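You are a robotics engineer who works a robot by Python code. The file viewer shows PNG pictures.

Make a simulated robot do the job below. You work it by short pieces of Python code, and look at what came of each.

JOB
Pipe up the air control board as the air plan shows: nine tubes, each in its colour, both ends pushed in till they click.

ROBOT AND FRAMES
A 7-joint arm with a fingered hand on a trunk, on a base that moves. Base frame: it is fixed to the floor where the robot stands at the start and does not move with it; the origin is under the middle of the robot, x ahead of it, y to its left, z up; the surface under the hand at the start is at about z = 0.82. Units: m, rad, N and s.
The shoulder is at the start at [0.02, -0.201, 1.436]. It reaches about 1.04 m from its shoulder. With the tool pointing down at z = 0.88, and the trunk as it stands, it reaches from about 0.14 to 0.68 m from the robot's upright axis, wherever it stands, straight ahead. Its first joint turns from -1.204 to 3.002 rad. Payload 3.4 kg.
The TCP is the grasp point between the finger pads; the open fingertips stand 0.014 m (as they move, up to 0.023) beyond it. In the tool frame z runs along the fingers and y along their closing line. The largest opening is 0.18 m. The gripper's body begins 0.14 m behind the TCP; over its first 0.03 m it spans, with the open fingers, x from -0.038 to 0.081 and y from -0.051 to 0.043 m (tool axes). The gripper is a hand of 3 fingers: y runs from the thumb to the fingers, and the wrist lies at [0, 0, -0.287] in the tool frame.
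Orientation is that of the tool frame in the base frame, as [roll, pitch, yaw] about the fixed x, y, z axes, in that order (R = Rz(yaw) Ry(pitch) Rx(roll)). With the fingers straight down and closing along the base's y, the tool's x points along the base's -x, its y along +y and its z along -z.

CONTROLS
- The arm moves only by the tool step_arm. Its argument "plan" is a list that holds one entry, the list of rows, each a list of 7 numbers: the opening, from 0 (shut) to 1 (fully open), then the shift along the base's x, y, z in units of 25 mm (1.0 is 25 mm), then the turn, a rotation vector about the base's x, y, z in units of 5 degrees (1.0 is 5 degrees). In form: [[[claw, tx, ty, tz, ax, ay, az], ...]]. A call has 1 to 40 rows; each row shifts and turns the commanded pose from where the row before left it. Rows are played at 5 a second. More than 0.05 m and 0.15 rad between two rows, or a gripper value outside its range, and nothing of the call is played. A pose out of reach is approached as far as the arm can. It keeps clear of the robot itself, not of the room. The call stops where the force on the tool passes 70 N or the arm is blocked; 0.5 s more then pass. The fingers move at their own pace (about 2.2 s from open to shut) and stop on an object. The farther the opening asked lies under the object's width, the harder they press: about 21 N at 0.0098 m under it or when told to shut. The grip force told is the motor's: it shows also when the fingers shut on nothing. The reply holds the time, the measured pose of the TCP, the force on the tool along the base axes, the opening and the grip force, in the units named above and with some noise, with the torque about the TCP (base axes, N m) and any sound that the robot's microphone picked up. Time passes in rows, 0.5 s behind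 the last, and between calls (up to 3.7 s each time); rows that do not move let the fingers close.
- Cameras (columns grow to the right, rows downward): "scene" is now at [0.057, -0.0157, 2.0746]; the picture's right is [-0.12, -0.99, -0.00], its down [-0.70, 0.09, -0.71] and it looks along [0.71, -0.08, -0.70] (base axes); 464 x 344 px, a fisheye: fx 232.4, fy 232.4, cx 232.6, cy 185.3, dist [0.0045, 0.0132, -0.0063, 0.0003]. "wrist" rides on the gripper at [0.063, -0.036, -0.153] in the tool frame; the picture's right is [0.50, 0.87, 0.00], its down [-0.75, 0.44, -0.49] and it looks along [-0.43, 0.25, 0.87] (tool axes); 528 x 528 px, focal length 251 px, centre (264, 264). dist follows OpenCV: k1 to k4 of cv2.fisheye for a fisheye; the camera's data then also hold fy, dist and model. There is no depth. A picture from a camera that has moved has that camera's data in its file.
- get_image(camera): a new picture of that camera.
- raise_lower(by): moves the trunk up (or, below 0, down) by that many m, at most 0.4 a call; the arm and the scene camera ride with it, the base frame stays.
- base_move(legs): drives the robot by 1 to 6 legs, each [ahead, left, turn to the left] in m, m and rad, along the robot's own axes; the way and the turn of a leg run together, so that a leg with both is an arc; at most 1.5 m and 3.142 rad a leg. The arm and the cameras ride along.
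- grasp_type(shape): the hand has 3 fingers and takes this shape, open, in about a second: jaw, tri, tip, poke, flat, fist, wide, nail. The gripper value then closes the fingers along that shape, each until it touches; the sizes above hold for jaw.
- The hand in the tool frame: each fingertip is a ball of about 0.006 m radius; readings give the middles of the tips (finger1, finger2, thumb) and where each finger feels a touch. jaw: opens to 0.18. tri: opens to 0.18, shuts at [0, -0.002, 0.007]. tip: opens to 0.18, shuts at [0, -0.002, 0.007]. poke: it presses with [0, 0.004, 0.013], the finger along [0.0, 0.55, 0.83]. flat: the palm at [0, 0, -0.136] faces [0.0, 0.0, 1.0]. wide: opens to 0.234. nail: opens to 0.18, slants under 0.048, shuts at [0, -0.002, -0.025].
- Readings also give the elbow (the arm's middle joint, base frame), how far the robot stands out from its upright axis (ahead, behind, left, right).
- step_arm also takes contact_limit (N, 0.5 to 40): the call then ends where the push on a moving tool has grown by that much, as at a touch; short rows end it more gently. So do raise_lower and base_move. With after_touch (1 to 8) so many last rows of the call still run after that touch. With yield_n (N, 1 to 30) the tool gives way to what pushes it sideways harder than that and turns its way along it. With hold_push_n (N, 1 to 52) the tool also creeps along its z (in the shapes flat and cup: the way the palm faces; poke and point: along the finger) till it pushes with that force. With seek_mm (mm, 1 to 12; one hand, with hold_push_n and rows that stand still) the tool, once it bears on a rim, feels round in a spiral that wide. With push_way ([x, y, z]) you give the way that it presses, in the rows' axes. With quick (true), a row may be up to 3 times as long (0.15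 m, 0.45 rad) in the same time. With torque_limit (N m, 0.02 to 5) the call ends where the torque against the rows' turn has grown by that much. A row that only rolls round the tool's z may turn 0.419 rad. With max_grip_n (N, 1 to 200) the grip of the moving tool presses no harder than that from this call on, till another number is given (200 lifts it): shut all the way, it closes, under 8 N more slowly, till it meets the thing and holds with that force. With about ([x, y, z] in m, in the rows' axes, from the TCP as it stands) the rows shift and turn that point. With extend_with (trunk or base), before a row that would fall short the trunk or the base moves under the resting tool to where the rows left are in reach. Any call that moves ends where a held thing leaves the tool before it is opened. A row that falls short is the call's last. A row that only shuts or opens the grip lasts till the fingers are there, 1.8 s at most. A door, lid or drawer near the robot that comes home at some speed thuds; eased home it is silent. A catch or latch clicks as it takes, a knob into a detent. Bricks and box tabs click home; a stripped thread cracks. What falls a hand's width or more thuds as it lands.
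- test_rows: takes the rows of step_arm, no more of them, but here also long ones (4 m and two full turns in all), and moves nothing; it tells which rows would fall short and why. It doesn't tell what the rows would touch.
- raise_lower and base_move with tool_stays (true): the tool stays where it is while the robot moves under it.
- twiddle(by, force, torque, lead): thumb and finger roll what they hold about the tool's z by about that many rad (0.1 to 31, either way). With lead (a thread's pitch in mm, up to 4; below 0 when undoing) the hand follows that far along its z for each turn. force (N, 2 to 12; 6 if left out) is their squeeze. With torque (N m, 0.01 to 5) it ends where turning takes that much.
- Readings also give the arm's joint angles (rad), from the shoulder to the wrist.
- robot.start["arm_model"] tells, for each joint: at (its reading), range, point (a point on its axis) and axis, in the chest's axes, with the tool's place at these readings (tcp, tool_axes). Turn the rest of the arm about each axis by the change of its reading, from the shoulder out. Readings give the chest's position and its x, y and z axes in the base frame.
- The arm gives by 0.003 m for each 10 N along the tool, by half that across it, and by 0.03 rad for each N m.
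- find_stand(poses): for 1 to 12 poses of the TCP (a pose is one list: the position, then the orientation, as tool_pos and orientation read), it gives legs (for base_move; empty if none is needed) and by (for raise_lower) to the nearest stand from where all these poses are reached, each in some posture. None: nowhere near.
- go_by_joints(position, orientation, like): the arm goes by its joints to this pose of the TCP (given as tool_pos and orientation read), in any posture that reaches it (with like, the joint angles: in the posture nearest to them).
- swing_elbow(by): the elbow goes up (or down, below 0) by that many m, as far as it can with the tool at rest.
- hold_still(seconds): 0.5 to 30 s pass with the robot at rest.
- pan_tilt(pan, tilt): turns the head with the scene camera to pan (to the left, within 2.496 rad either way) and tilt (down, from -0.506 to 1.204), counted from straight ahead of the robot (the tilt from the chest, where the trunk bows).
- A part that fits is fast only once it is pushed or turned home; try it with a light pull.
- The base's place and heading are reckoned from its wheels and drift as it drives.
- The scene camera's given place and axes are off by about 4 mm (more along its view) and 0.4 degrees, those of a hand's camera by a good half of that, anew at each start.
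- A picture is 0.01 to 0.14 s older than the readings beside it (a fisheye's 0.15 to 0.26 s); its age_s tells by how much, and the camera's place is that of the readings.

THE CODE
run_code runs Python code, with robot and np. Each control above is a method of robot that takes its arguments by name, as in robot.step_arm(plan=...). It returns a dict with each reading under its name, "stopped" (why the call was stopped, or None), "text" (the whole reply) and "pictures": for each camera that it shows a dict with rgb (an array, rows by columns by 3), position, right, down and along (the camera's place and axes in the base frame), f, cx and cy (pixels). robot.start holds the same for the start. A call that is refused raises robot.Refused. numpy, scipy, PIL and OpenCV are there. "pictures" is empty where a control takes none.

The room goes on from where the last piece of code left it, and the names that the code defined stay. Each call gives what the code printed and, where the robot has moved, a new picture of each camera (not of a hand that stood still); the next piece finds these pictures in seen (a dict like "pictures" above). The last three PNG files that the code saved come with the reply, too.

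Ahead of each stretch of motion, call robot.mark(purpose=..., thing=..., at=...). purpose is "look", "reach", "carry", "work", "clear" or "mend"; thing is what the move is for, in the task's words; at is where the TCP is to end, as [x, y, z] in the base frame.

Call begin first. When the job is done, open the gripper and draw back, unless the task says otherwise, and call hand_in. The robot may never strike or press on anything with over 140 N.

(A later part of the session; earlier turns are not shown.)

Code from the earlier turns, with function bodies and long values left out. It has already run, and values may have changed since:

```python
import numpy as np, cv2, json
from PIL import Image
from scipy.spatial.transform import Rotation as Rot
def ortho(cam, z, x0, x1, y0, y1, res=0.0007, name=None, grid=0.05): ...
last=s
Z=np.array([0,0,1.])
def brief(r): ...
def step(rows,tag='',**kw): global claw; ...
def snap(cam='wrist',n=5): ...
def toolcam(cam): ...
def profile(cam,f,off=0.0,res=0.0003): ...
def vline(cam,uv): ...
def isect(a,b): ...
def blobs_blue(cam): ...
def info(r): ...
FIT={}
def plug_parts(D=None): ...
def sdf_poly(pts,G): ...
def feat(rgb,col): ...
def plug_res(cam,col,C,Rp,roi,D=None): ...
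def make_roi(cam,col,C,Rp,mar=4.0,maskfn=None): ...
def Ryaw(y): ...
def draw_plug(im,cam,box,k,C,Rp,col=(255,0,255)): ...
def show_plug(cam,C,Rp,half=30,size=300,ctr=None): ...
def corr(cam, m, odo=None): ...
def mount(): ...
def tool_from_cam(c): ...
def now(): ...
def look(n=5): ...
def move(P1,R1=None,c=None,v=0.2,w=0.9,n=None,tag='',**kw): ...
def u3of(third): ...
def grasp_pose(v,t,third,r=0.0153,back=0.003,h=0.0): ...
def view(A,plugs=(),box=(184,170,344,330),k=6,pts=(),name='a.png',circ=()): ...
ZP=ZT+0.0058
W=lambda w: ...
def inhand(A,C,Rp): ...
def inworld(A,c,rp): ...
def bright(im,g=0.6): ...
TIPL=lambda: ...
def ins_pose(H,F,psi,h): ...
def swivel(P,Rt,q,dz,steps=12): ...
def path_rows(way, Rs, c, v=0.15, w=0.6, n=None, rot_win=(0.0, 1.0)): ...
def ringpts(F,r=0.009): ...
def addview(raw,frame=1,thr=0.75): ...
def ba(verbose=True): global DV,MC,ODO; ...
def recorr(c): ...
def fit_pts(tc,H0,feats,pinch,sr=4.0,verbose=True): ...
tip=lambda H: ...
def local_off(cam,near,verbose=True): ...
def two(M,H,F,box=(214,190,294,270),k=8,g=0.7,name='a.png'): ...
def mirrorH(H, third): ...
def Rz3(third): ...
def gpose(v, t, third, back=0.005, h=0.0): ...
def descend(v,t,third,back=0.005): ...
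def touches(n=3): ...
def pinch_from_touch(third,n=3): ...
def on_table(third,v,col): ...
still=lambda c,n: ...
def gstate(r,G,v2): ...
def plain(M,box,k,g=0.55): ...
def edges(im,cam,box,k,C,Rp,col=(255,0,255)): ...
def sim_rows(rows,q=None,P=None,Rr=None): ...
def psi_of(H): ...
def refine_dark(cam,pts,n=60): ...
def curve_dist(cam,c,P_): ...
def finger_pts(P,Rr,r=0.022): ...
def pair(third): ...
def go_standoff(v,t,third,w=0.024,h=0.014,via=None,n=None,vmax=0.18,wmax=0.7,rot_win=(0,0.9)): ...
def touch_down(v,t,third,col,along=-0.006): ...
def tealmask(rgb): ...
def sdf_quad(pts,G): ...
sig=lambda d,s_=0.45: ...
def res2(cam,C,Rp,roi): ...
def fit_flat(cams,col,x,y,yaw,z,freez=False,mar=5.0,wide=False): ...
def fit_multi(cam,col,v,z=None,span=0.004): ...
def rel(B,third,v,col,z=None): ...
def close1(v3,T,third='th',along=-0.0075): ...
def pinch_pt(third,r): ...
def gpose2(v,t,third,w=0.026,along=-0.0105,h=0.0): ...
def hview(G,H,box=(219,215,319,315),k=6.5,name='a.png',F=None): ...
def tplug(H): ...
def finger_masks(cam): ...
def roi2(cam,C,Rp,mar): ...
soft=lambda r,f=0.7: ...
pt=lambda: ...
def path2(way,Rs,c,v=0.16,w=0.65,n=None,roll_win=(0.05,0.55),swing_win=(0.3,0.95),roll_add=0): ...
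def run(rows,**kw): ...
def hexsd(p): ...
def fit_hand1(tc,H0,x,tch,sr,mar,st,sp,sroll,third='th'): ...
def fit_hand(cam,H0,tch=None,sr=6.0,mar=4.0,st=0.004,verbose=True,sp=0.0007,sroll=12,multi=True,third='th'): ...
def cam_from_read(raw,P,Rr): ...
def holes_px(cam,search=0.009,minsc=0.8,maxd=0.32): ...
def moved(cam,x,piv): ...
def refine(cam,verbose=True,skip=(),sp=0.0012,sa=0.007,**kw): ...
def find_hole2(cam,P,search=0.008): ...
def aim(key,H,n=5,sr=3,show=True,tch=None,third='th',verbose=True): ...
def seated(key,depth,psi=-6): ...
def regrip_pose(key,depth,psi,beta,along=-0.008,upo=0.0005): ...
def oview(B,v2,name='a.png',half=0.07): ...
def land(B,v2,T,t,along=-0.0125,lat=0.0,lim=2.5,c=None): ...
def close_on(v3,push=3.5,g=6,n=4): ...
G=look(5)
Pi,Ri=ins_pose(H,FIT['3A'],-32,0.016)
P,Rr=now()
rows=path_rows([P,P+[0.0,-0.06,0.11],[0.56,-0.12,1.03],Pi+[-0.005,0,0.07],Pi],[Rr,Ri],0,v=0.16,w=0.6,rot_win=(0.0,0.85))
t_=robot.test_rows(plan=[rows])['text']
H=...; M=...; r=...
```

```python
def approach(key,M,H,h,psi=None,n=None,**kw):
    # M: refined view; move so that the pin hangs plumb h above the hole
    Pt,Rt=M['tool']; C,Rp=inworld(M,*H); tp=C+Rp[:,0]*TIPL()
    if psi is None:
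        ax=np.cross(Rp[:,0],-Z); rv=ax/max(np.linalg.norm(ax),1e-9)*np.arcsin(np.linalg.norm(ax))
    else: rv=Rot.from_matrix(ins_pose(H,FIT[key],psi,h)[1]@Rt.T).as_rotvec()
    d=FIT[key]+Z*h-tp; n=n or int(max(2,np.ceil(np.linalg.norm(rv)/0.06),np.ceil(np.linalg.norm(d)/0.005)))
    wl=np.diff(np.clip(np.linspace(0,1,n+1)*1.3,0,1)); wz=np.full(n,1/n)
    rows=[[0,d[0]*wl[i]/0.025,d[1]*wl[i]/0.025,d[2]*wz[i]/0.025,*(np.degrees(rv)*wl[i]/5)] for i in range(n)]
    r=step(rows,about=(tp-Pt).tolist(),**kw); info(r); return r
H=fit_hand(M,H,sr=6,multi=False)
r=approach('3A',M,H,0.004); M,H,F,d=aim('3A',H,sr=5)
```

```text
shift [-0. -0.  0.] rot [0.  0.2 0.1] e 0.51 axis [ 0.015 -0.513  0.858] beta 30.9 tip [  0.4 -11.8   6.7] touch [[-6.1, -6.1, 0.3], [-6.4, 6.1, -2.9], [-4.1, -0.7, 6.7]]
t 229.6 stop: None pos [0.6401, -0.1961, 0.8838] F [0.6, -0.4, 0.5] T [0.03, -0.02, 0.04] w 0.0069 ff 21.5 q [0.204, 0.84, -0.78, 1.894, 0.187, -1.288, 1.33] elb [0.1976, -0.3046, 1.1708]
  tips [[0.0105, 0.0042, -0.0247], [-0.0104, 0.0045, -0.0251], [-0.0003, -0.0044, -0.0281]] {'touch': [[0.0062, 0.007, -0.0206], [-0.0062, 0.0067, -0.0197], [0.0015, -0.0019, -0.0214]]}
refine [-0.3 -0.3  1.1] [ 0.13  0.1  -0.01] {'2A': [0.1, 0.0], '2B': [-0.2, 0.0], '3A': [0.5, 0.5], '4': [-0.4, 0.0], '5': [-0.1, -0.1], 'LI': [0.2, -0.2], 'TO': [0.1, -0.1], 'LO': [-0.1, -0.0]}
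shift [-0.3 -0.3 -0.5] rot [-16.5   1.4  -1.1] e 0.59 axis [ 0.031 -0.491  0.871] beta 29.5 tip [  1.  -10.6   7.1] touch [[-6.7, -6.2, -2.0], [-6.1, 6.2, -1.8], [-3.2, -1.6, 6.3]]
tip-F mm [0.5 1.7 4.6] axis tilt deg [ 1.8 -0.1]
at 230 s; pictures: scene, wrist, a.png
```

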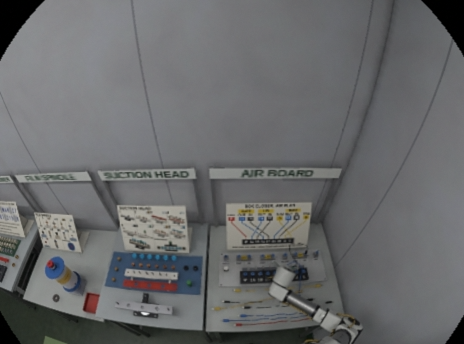

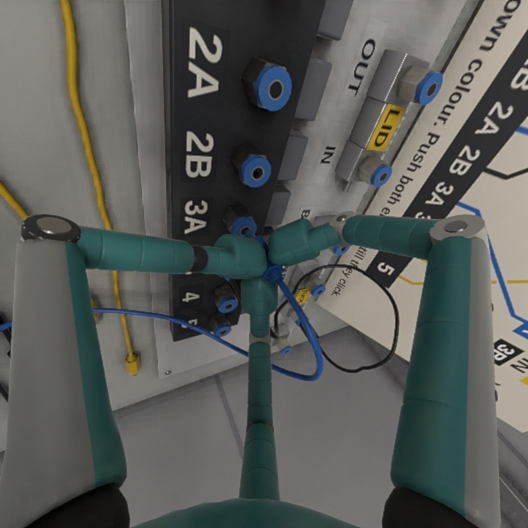

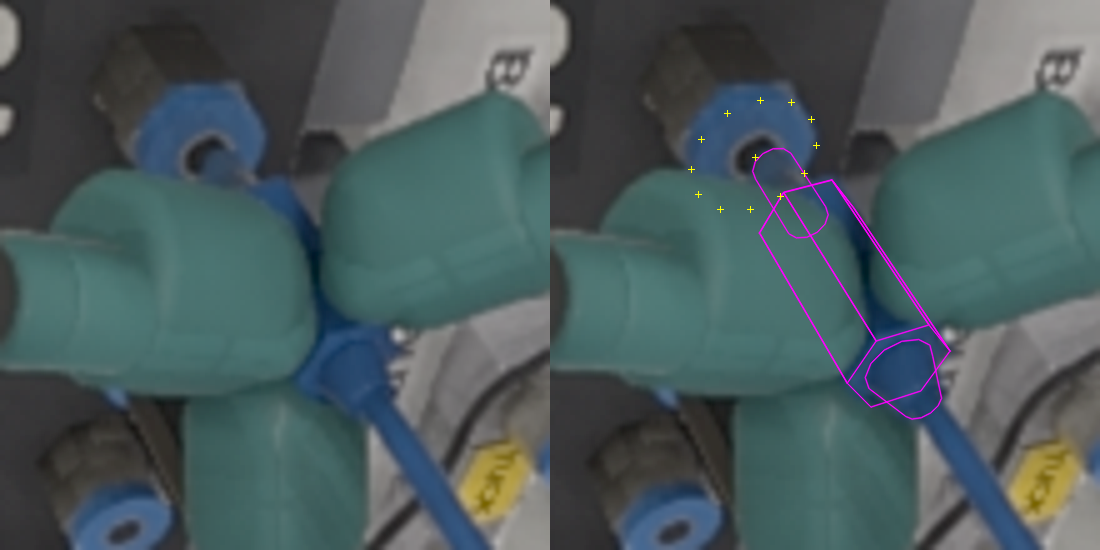

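```python
def mkH(tp,ax):
    ax=np.array(ax)/np.linalg.norm(ax); y=np.cross([0,-1,0],ax); y=np.array([-1.,0,0])-ax*(ax@np.array([-1.,0,0])); y/=np.linalg.norm(y)
    Rp=np.stack([ax,y,np.cross(ax,y)],1); return np.array(tp)/1000-ax*TIPL(),Rp
print(np.round(H[1],2)); H=mkH([0.4,-11.8,6.7],[0.015,-0.513,0.858]); print(np.round(H[1],2))
def dtip(M,H,key):
    C,Rp=inworld(M,*H); d=C+Rp[:,0]*TIPL()-FIT[key]; print('tip-F mm',np.round(1000*d,1),'tilt',np.round(np.degrees(Rp[:2,0]),1)); return d
d=dtip(M,H,'3A')
def insert(key,M,H,depth=0.006,lim=4):
    d=dtip(M,H,key); robot.mark(purpose='work',thing='push the plug into '+key,at=(now()[0]-[d[0],d[1],d[2]+0.012]).tolist())
    z1=min(0.002,max(d[2]-0.002,0)); rows=[[0,-d[0]/0.025,-d[1]/0.025,-z1/0.025,0,0,0]]; n=int(np.ceil((d[2]-z1+depth)/0.0022))
    rows+=[[0,0,0,-(d[2]-z1+depth)/n/0.025,0,0,0]]*n
    r=step(rows,contact_limit=lim); info(r); M2=refine(look(4),minsc=0.7); d=dtip(M2,H,key); hview(M2,H,box=(204,200,314,310),k=5,F=FIT[key]); return M2,d
M,d=insert('3A',M,H)
```

```text
[[ 0.03 -1.   -0.03]
 [-0.49  0.01 -0.87]
 [ 0.87  0.04 -0.49]]
[[ 0.02 -1.    0.  ]
 [-0.51 -0.01 -0.86]
 [ 0.86  0.01 -0.51]]
tip-F mm [-0.8  1.7  4.3] tilt [ 0.1 -0.3]
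tip-F mm [-0.8  1.7  4.3] tilt [ 0.1 -0.3]
t 231.3 stop: stopped in row 5: the force on the tool changed by as much as was asked; the commanded pose now lies on the row's line, as far along as the tool got pos [0.6421, -0.1965, 0.8757] F [2.0, -1.0, 0.0] T [-0.06, -0.06, -0.02] w 0.0055 ff 20.8 q [0.202, 0.829, -0.782, 1.871, 0.178, -1.272, 1.328] elb [0.1976, -0.307, 1.1668]
  tips [[0.0113, 0.005, -0.0229], [-0.0108, 0.0057, -0.0245], [-0.0001, 0.0001, -0.0325]] {'touch': [[0.0059, 0.0064, -0.0173], [-0.0058, 0.0075, -0.018], [0.0006, 0.0022, -0.0247]], 'stopped in row 5': "the force on the tool changed by as much as was asked; the commanded pose now lies on the row's line, as far along as the tool got"}
refine [0.8 0.7 0.6] [0.11 0.14 0.03] {'2A': [0.1, 0.3], '2B': [-0.1, 0.0], '3A': [0.5, 0.2], '4': [-0.2, -0.2], '5': [-0.6, 0.4], 'LI': [0.2, -0.3], 'BLOW': [0.3, -0.4], 'LO': [-0.2, -0.0]}
tip-F mm [ 1.2  0.6 -2.6] tilt [ 0.1 -0.3]
at 231 s; pictures: scene, wrist, a.png
```

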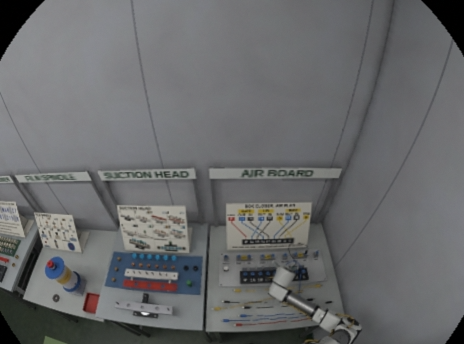

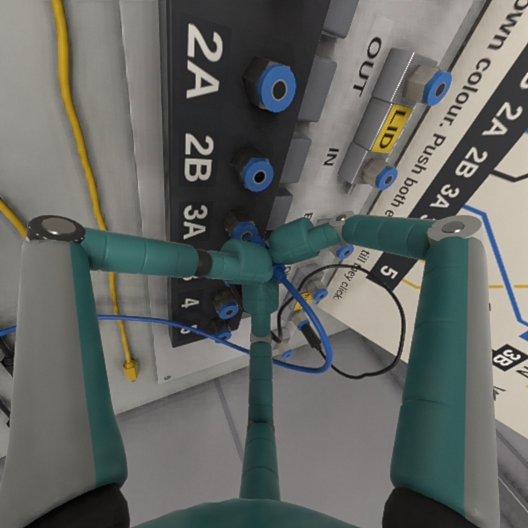

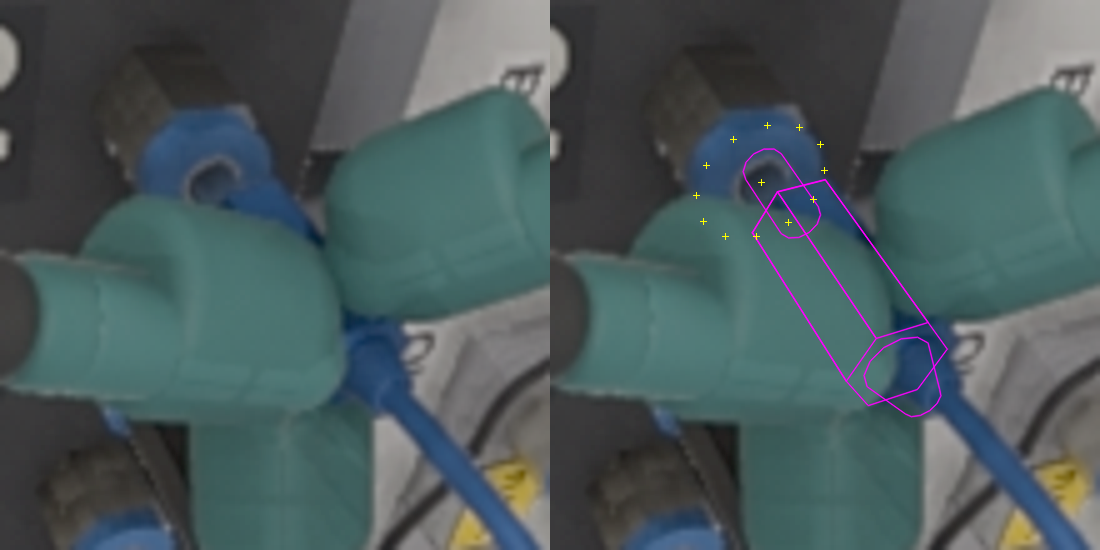

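```python
M=refine(look(10),minsc=0.7,skip=('3A',))
H2=fit_hand(M,H,sr=10); dtip(M,H2,'3A')
box=(224,212,304,292); k=7
im=plain(M,box,k,0.55); im2=edges(im.copy(),M,box,k,*inworld(M,*H2)); Image.fromarray(np.hstack([im,im2])).save('a.png')
Pt,Rt=M['tool']; print(np.round(1000*(np.array([Pt+Rt@np.array(t) for t in last['touch']])-FIT['3A']),1))
```

```text
refine [0.7 0.7 0.6] [0.11 0.11 0.03] {'2A': [0.3, 0.4], '2B': [0.1, 0.1], '4': [-0.1, -0.2], '5': [-0.5, 0.4], 'LI': [0.3, -0.3], 'BLOW': [0.3, -0.4], 'LO': [-0.2, -0.0]}
shift [ 2.8 -0.7 -4.6] rot [27.6  5.3  0.5] e 0.51 axis [-0.016 -0.437  0.899] beta 25.9 tip [ 0.3 -7.3 12.6] touch [[-7.0, -4.1, 3.0], [-7.9, 5.9, -3.0], [-11.7, 3.9, 6.7]]
tip-F mm [ 7.3 -2.5 -5.3] tilt [ 3.8 -4.1]
[[ 6.7  4.7 27.2]
 [ 2.  -6.  28.6]
 [-2.3  3.3 31.5]]
at 231 s; pictures: a.png
```

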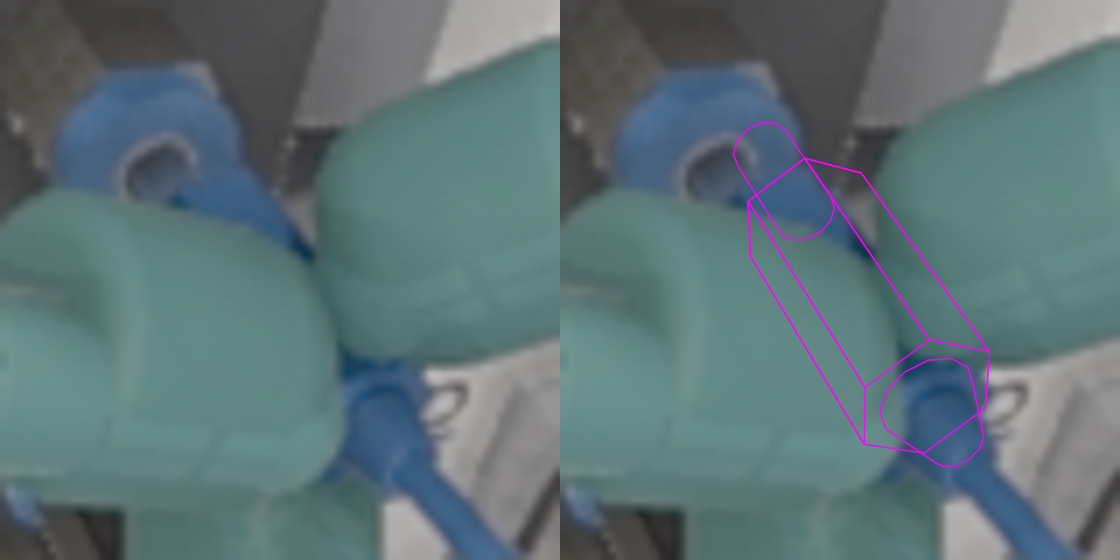

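```python
def through(M,key,depth,roll=0.0,tch=None):
    Pt,Rt=M['tool']; tw=np.array([Pt+Rt@np.array(t) for t in (tch or last['touch'])]); c=tw.mean(0); F=FIT[key]
    ax=(F-c)/np.linalg.norm(F-c); top=tw[2]-tw[:2].mean(0); top-=ax*(ax@top); top/=np.linalg.norm(top)
    Rp=np.stack([ax,np.cross(top,ax),top],1)@Rot.from_rotvec([roll,0,0]).as_matrix(); return F+ax*(depth-TIPL()),Rp
ims=[edges(plain(M,box,4.6,0.55),M,box,4.6,*through(M,'3A',dp)) for dp in (0.002,0.005,0.008)]
Image.fromarray(np.hstack(ims)).save('a.png'); print(np.round(np.degrees(through(M,'3A',0.005)[1][:2,0]),1))
```

```text
[-4.3 -1.3]
at 231 s; pictures: a.png
```

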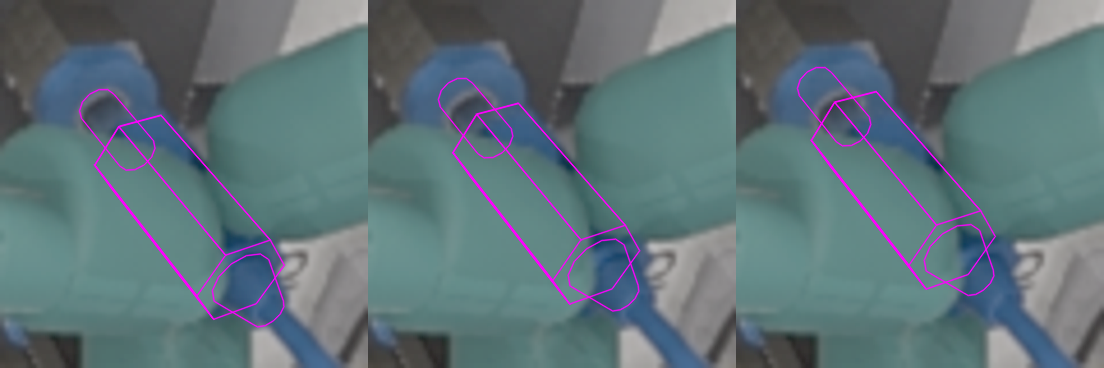

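```python
r=step([[0,-0.002/0.025,-0.0005/0.025,-0.001/0.025,0,0,0]]+still(0,5),hold_push_n=17,push_way=[0,0,-1]); info(r)
M=refine(look(5),minsc=0.7,skip=('3A',))
def showseat(M,key,depths=(0.008,0.012),box=(214,204,314,304),k=5.4):
    Image.fromarray(np.hstack([edges(plain(M,box,k,0.55),M,box,k,*through(M,key,dp)) for dp in depths])).save('a.png')
    Pt,Rt=M['tool']; tw=np.array([Pt+Rt@np.array(t) for t in last['touch']])-FIT[key]; print('touch-F',np.round(1000*tw,1).tolist(),'centre',np.round(1000*tw.mean(0),1))
showseat(M,'3A')
```

```text
t 232.8 stop: None pos [0.6403, -0.1981, 0.8694] F [2.1, -0.7, 13.4] T [-0.07, -0.04, -0.03] w 0.0055 ff 21.4 q [0.192, 0.82, -0.782, 1.847, 0.157, -1.246, 1.332] elb [0.1932, -0.2997, 1.1648]
  tips [[0.0113, 0.0066, -0.0239], [-0.0108, 0.0057, -0.0245], [0.0002, 0.0036, -0.0337]] {'mean force': [1.92, -0.31, 11.01], 'touch': [[0.0058, 0.0085, -0.0172], [-0.0062, 0.0071, -0.0178], [-0.0024, 0.0051, -0.0273]]}
refine [0.1 0.5 0.5] [0.17 0.09 0.07] {'2A': [0.3, 0.1], '2B': [-0.1, 0.1], '4': [-0.5, 0.2], 'LI': [0.2, -0.2], 'BLOW': [0.2, -0.3], 'LO': [-0.1, 0.1]}
touch-F [[7.5, 2.7, 20.5], [0.8, -7.4, 20.5], [-3.5, -0.9, 27.5]] centre [ 1.6 -1.9 22.8]
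at 233 s; pictures: scene, wrist, a.png
```

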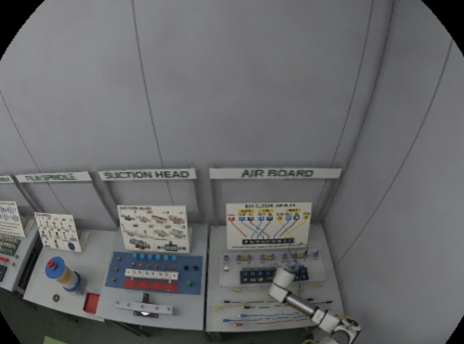

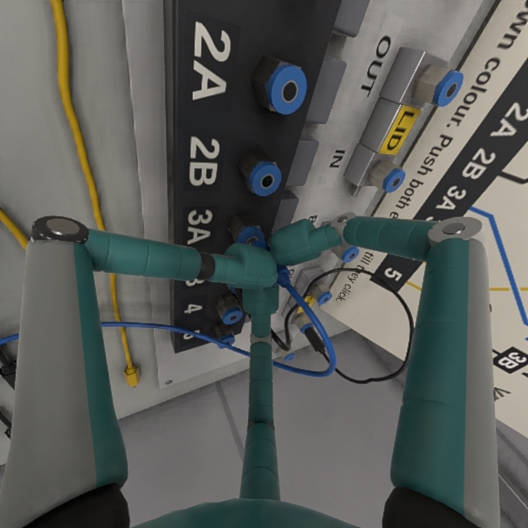

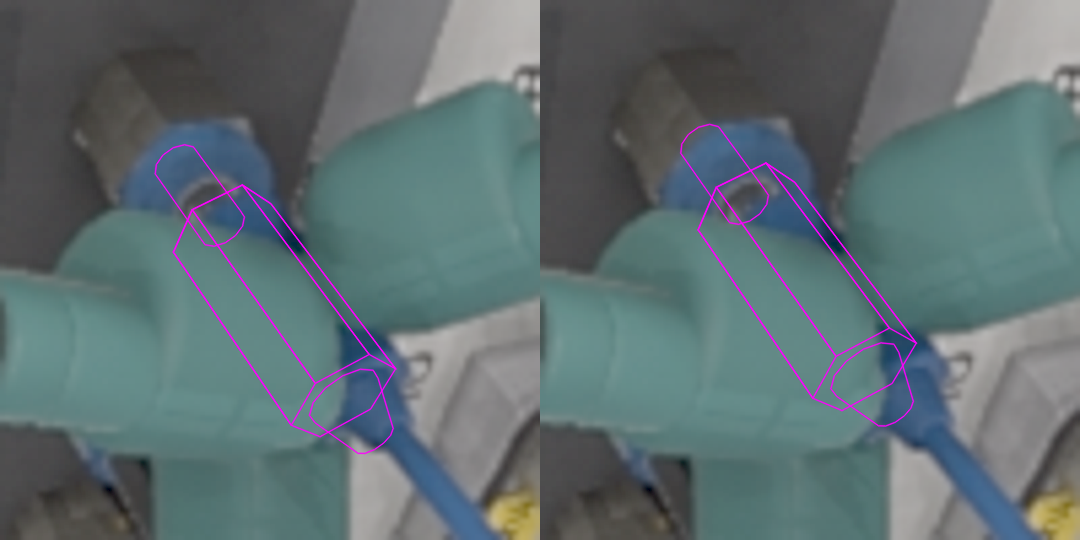

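```python
r=step([[0,-0.0015/0.025,0.0012/0.025,0,0,0,0]]+still(0,3),hold_push_n=22,push_way=[0,0,-1]); info(r)
M=refine(look(5),minsc=0.7,skip=('3A',)); showseat(M,'3A')
```

```text
t 234.0 stop: None pos [0.6401, -0.1976, 0.8659] F [2.6, -1.6, 15.9] T [-0.05, -0.06, -0.01] w 0.0046 ff 20.7 q [0.187, 0.815, -0.784, 1.838, 0.145, -1.236, 1.335] elb [0.1907, -0.2961, 1.1654]
  tips [[0.0112, 0.0064, -0.0225], [-0.0126, 0.0062, -0.0222], [0.0007, 0.0062, -0.0367]] {'mean force': [2.25, -1.93, 16.5], 'touch': [[0.0058, 0.0089, -0.0185], [-0.0074, 0.0084, -0.0182], [-0.0021, 0.0072, -0.0302]]}
refine [-0.6 -1.1  1.4] [ 0.13 -0.03 -0.  ] {'2A': [0.2, 0.2], '2B': [-0.2, 0.2], '4': [-0.5, 0.2], 'LI': [0.2, -0.1], 'BLOW': [0.2, -0.3], 'LO': [-0.0, 0.0]}
touch-F [[6.3, 3.5, 17.7], [0.2, -8.2, 17.4], [-4.0, 0.0, 26.9]] centre [ 0.8 -1.5 20.7]
at 234 s; pictures: scene, wrist, a.png
```

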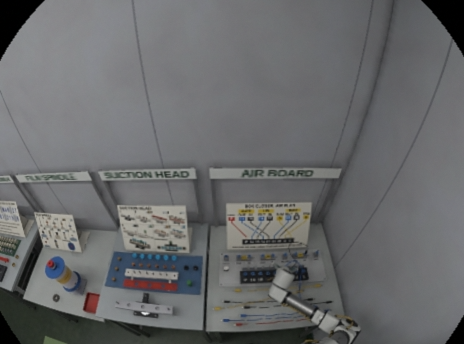

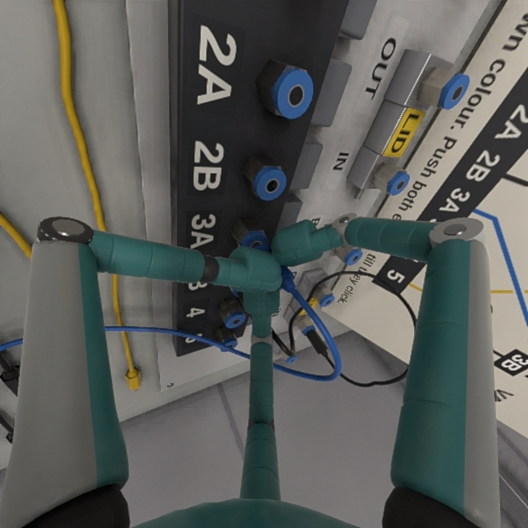

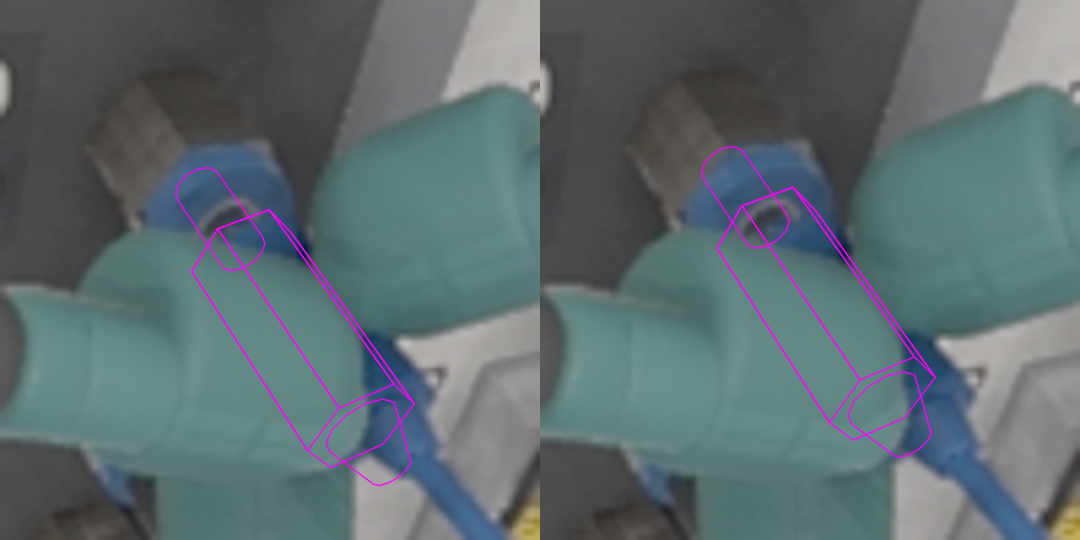

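```python
hd=np.array([np.cos(np.radians(-32)),np.sin(np.radians(-32)),0])
r=step([[0,*(-hd*0.0012/0.025),0,0,0]]*3+still(0,1),hold_push_n=14,push_way=[0,0,-1]); info(r)
M=refine(look(5),minsc=0.7,skip=('3A',)); showseat(M,'3A')
```

```text
t 235.0 stop: None pos [0.6385, -0.1976, 0.8647] F [5.5, -3.2, 13.7] T [0.01, 0.03, 0.0] w 0.0047 ff 20.6 q [0.182, 0.815, -0.784, 1.841, 0.143, -1.239, 1.337] elb [0.1897, -0.3006, 1.1624]
  tips [[0.0115, 0.0087, -0.0225], [-0.0122, 0.0073, -0.0234], [0.0007, 0.0062, -0.0367]] {'touch': [[0.0065, 0.0096, -0.0177], [-0.0071, 0.0084, -0.0182], [-0.0023, 0.0081, -0.0296]]}
refine [-0.9  1.1  0.2] [ 0.12  0.18 -0.03] {'2A': [0.1, 0.3], '2B': [-0.0, -0.0], '4': [-0.2, -0.2], '5': [-0.4, 0.4], 'LI': [0.3, -0.2], 'BLOW': [0.3, -0.3], 'LO': [-0.1, 0.0]}
touch-F [[6.0, 4.4, 16.8], [-1.2, -7.3, 16.8], [-4.5, -0.0, 26.3]] centre [ 0.1 -1.  20. ]
at 235 s; pictures: scene, wrist, a.png
```

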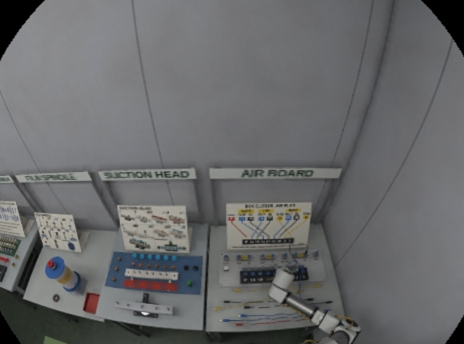

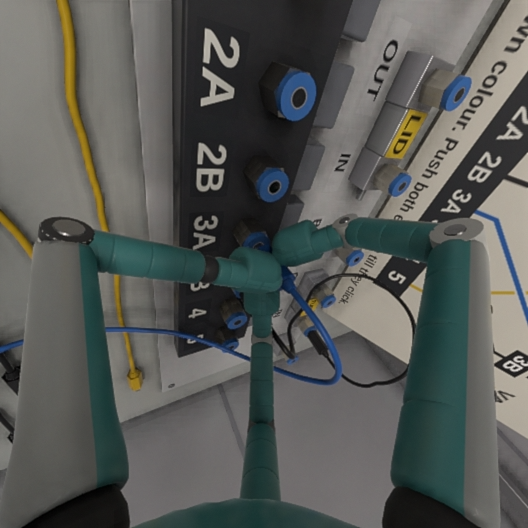

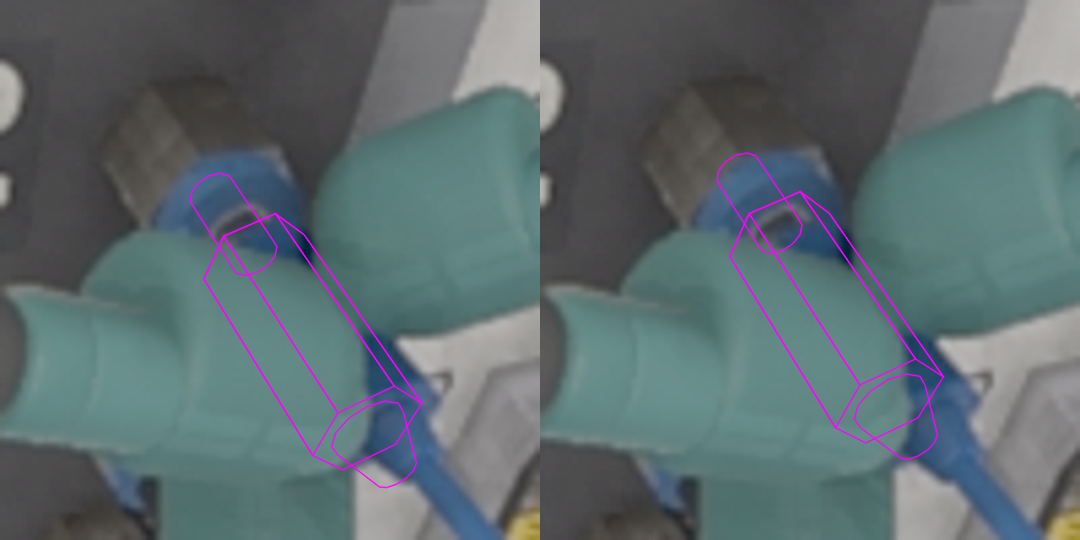

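```python
Pg,Rg=regrip_pose('3A',0.007,-32,44,along=-0.010,upo=0.001); P,Rr=M['tool']; print(np.round(1000*(Pg-P),1))
robot.mark(purpose='mend',thing='blue tube plug at 3A: grip it anew to press it home',at=Pg.tolist())
w=W(0.020); rv=np.degrees(Rot.from_matrix(Rg@Rr.T).as_rotvec())/5
# the loaded arm stands about 4 mm above and 1.5 mm beyond its aim
d0=np.array([0.0015*hd[0],0.0015*hd[1],0.004])/0.025; dP=(Pg-P)/0.025
rows=[[w,*d0,0,0,0],[w,0,0,0,0,0,0]]+[[w,*(dP/4),*(rv/4)]]*4; sim_rows(rows)
r=step(rows); info(r)
def standing(key,depth,psi):
    M=refine(look(5),minsc=0.7,skip=(key,)); Hs=inhand(M,*seated(key,depth,psi)); hview(M,Hs,box=(204,200,314,310),k=5,F=FIT[key])
    print('tips in plug frame',np.round(1000*(np.array(last['fingertips'])-Hs[0])@Hs[1],1).tolist()); tplug(Hs); return M,Hs
M,Hs=standing('3A',0.007,-32); print(np.round(1000*(Pg-M['tool'][0]),1))
```

```text
[ 6.1 -4.   9.8]
min wall gap elbow 0.129 wrist 0.337 err 0.0001 min|q6| 1.22 end q [ 0.12  0.75 -0.79  1.79 -0.18 -1.22  1.53] elb [ 0.17 -0.28  1.14]
t 236.9 stop: None pos [0.6421, -0.1986, 0.869] F [-0.3, -0.5, 0.4] T [-0.03, -0.01, -0.01] w 0.0203 ff 0.0 q [0.099, 0.745, -0.784, 1.801, -0.188, -1.225, 1.532] elb [0.1712, -0.2775, 1.1388]
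  tips [[0.0154, 0.0087, -0.024], [-0.0145, 0.0088, -0.0245], [0.0001, -0.0164, -0.0246]] {}
refine [0.4 0.6 1. ] [ 0.1  -0.    0.03] {'2A': [0.3, 0.0], '2B': [-0.1, 0.1], '4': [-0.2, 0.1], 'LI': [0.2, -0.3], 'LO': [-0.1, 0.0]}
tips in plug frame [[-6.5, -15.4, 1.0], [-7.0, 14.5, 1.2], [10.3, -0.1, 19.6]]
  touches in plug frame []
[ 2.3 -1.5  4.6]
at 237 s; pictures: scene, wrist, a.png
```

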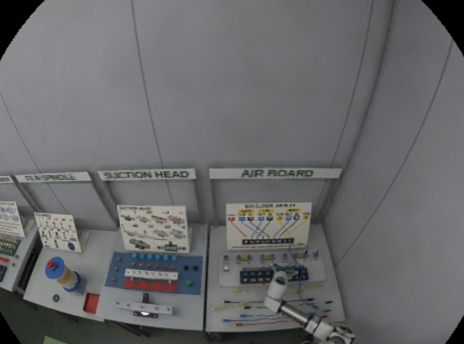

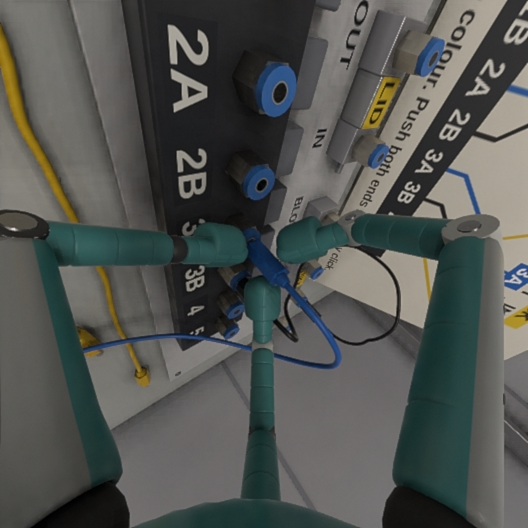

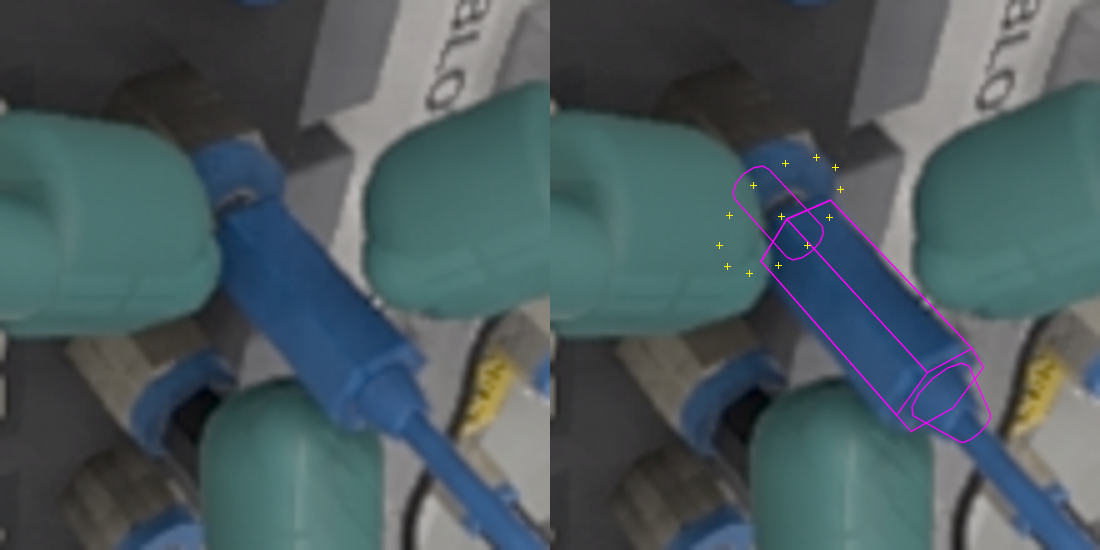

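```python
robot.mark(purpose='work',thing='blue tube plug: press home in 3A',at=(Pg-[0,0,0.006]).tolist())
d=(Pg-M['tool'][0]+[0,0,-0.0005])/0.025
r=step([[w,*d,0,0,0],[w,0,0,0,0,0,0]]+still(0,3),max_grip_n=200); info(r)
M,Hs=standing('3A',0.0078,-32)
```

```text
t 239.2 stop: None pos [0.6446, -0.2001, 0.8735] F [-0.8, 0.3, 0.9] T [0.04, 0.03, 0.02] w 0.0085 ff 12.5 q [0.105, 0.75, -0.78, 1.81, -0.178, -1.23, 1.525] elb [0.1752, -0.2775, 1.1427]
  tips [[0.0117, 0.005, -0.0251], [-0.0123, 0.0064, -0.0255], [0.0, -0.0064, -0.0271]] {'mean force': [-0.09, 0.26, 0.72], 'touch': [[0.0054, 0.0066, -0.0193], [-0.0077, 0.0067, -0.02], [0.003, -0.0037, -0.0197]]}
refine [0.  0.3 1. ] [0.12 0.03 0.03] {'2A': [0.3, 0.0], '2B': [-0.1, 0.2], '4': [-0.2, 0.1], 'LI': [0.1, -0.1], 'LO': [-0.1, -0.1]}
tips in plug frame [[-10.0, -11.7, 2.3], [-11.3, 12.3, 1.5], [-3.6, 0.1, 12.0]]
  touches in plug frame [[-6.9, -5.4, -2.8], [-7.5, 7.7, -2.5], [-0.1, -2.9, 4.9]]
at 239 s; pictures: scene, wrist, a.png
```

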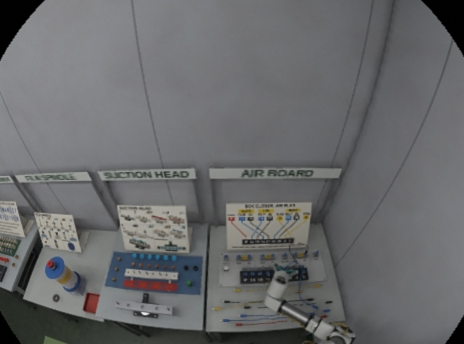

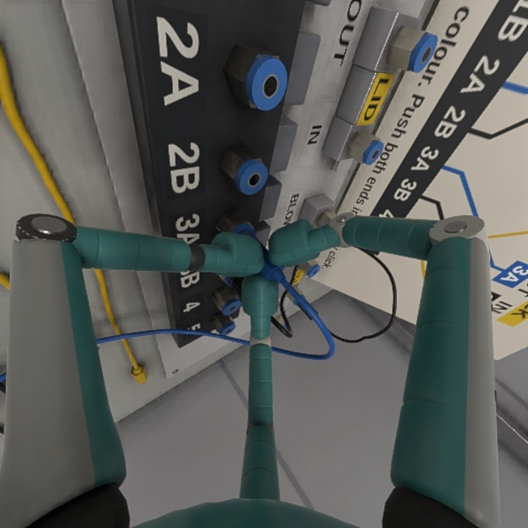

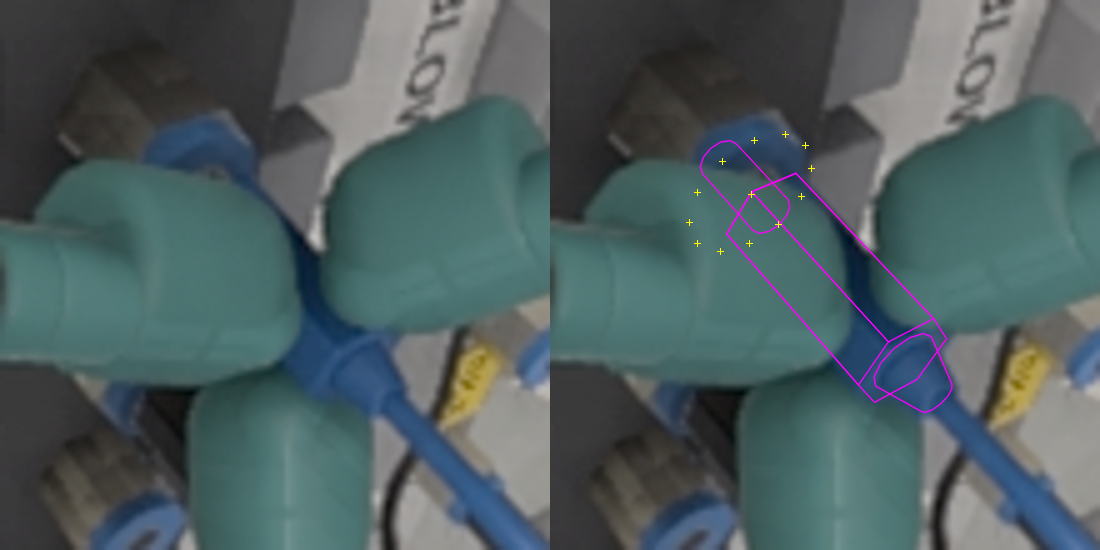

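```python
r=step(still(0,4),hold_push_n=19,push_way=[0,0,-1]); info(r)
M,Hs=standing('3A',0.012,-32)
```

```text
t 240.6 stop: None pos [0.6439, -0.1999, 0.8681] F [-2.0, 1.5, 12.8] T [0.06, 0.05, 0.02] w 0.0073 ff 20.7 q [0.103, 0.74, -0.778, 1.785, -0.19, -1.21, 1.531] elb [0.1728, -0.2764, 1.1383]
  tips [[0.0102, 0.0075, -0.0247], [-0.0118, 0.007, -0.0249], [-0.0003, -0.0013, -0.0307]] {'mean force': [-1.21, 0.65, 10.07], 'touch': [[0.0045, 0.0075, -0.0196], [-0.0066, 0.008, -0.0194], [-0.0007, 0.0014, -0.0241]]}
refine [0.5 0.1 0.1] [0.16 0.05 0.04] {'2A': [0.2, 0.1], '2B': [-0.0, 0.0], '4': [-0.2, 0.0], 'LI': [0.2, -0.3], 'LO': [-0.1, 0.1]}
tips in plug frame [[-10.5, -11.0, 0.4], [-10.2, 11.0, 0.8], [-8.7, -0.5, 10.8]]
  touches in plug frame [[-6.8, -5.3, -3.2], [-7.0, 5.8, -3.7], [-5.8, -0.1, 4.3]]
at 241 s; pictures: scene, wrist, a.png
```

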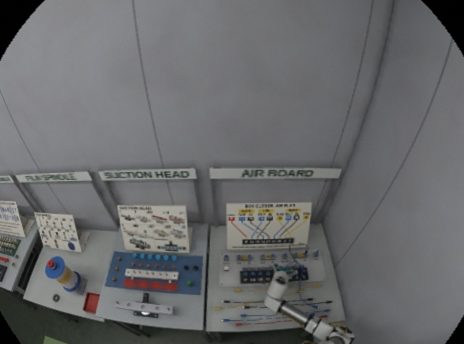

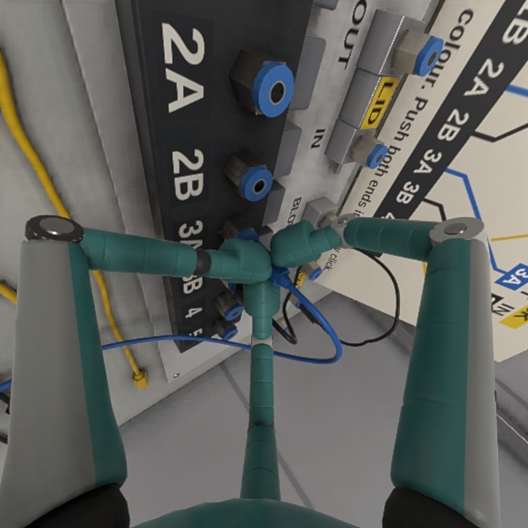

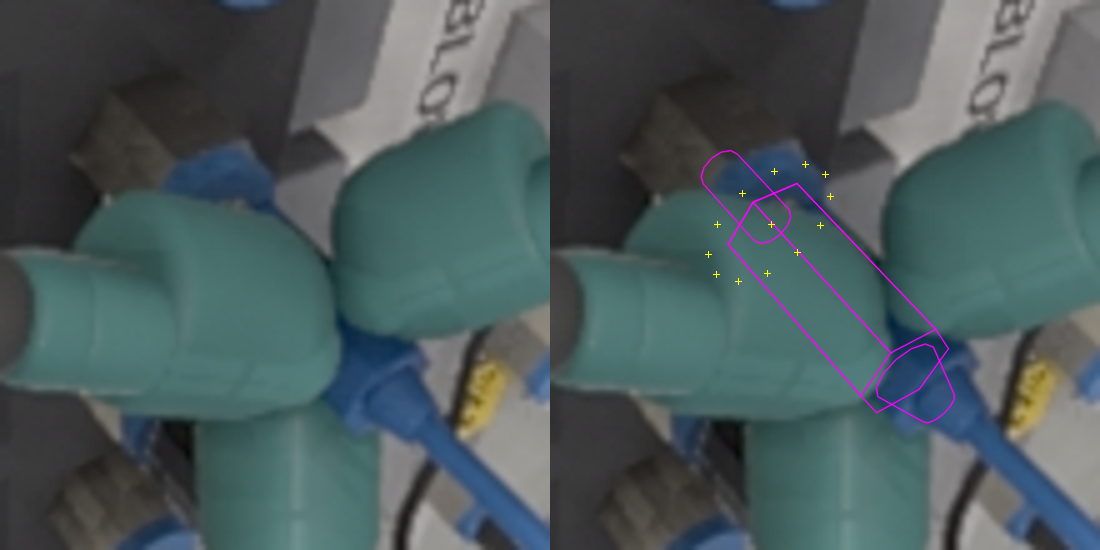

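```python
r=step([[0,*(-hd*0.0016/0.025),0,0,0]]+still(0,3),hold_push_n=22,push_way=[0,0,-1]); info(r)
M,Hs=standing('3A',0.012,-32)
```

```text
t 241.8 stop: None pos [0.642, -0.1984, 0.864] F [-2.0, 1.2, 16.9] T [0.04, 0.11, 0.0] w 0.007 ff 21.1 q [0.098, 0.733, -0.78, 1.772, -0.202, -1.199, 1.538] elb [0.1688, -0.2741, 1.1373]
  tips [[0.0111, 0.0077, -0.0252], [-0.0121, 0.0084, -0.0247], [0.0003, -0.0001, -0.0308]] {'mean force': [-1.8, 1.06, 15.2], 'touch': [[0.0045, 0.0095, -0.0201], [-0.0078, 0.0083, -0.0202], [-0.0007, 0.0015, -0.0233]], 'heard': 'snap'}
refine [-0.5 -0.3  0.2] [0.06 0.07 0.02] {'2A': [0.2, 0.0], '2B': [-0.2, 0.2], '4': [-0.1, 0.0], 'LI': [0.2, -0.2], 'LO': [-0.1, 0.1]}
tips in plug frame [[-5.7, -12.0, 2.3], [-5.8, 11.2, 1.4], [-4.3, -1.1, 11.8]]
  touches in plug frame [[-3.2, -5.4, -2.5], [-2.5, 6.9, -1.6], [-0.0, -0.2, 5.5]]
at 242 s; pictures: scene, wrist, a.png
```

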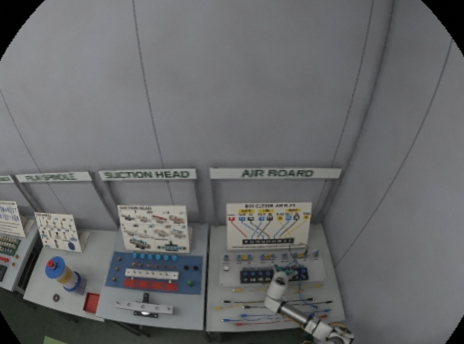

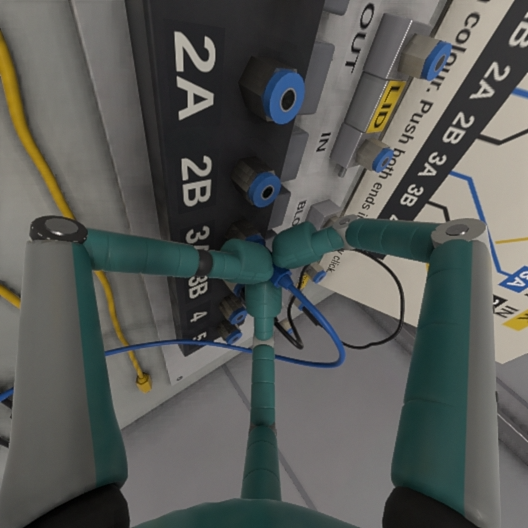

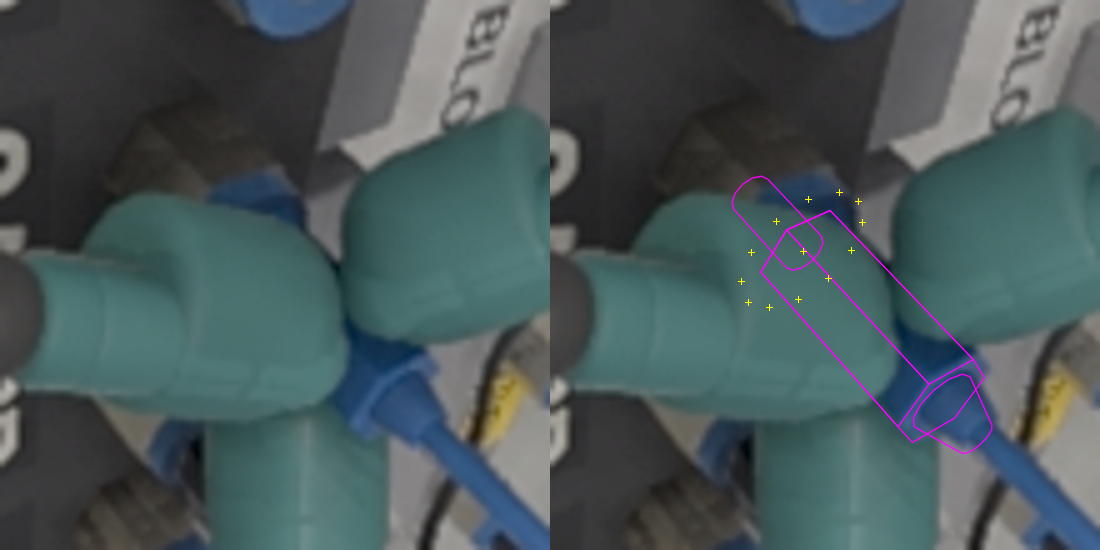

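```python
def pull(key,psi,n=5):
    robot.mark(purpose='work',thing='light pull on the plug in '+key,at=now()[0].tolist())
    r=step(still(0,n),hold_push_n=4,push_way=[0,0,1]); info(r); return standing(key,0.012,psi)
M,Hs=pull('3A',-32)
def sview(name='b.png',x0=0.3,x1=0.85,y0=-0.52,y1=0.25):
    S=snap('scene',8); S=dict(S); S['position']=S['position']+np.array([-0.007,-0.002,0]); S['rgb']=np.clip(S['rgb']*1.5,0,255).astype(np.uint8); ortho(S,ZP,x0,x1,y0,y1,0.0007,name); return S
S=sview(); Image.fromarray(cv2.resize(M['rgb'],None,fx=2,fy=2,interpolation=cv2.INTER_CUBIC)).save('c.png')
```

```text
t 243.1 stop: None pos [0.6433, -0.2001, 0.8671] F [1.3, 1.5, -4.1] T [-0.11, -0.13, -0.01] w 0.004 ff 21.2 q [0.094, 0.738, -0.775, 1.796, -0.197, -1.22, 1.527] elb [0.1684, -0.2761, 1.136]
  tips [[0.0106, 0.0037, -0.023], [-0.0122, 0.0037, -0.0229], [0.0003, -0.0001, -0.0308]] {'mean force': [0.9, 1.08, 0.77], 'touch': [[0.0055, 0.0046, -0.0175], [-0.007, 0.0049, -0.017], [0.0003, 0.0016, -0.0245]]}
refine [-0.3  0.1  0.3] [0.15 0.06 0.03] {'2A': [0.2, 0.1], '2B': [-0.1, 0.1], '4': [-0.2, 0.1], 'LI': [0.3, -0.3], 'LO': [-0.1, 0.0]}
tips in plug frame [[-4.6, -10.7, 2.5], [-4.6, 12.1, 2.4], [-7.7, -0.3, 10.6]]
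  touches in plug frame [[-1.3, -5.6, -1.9], [-1.1, 6.9, -2.5], [-4.3, -0.3, 5.1]]
at 243 s; pictures: scene, wrist, a.png, b.png, c.png
```

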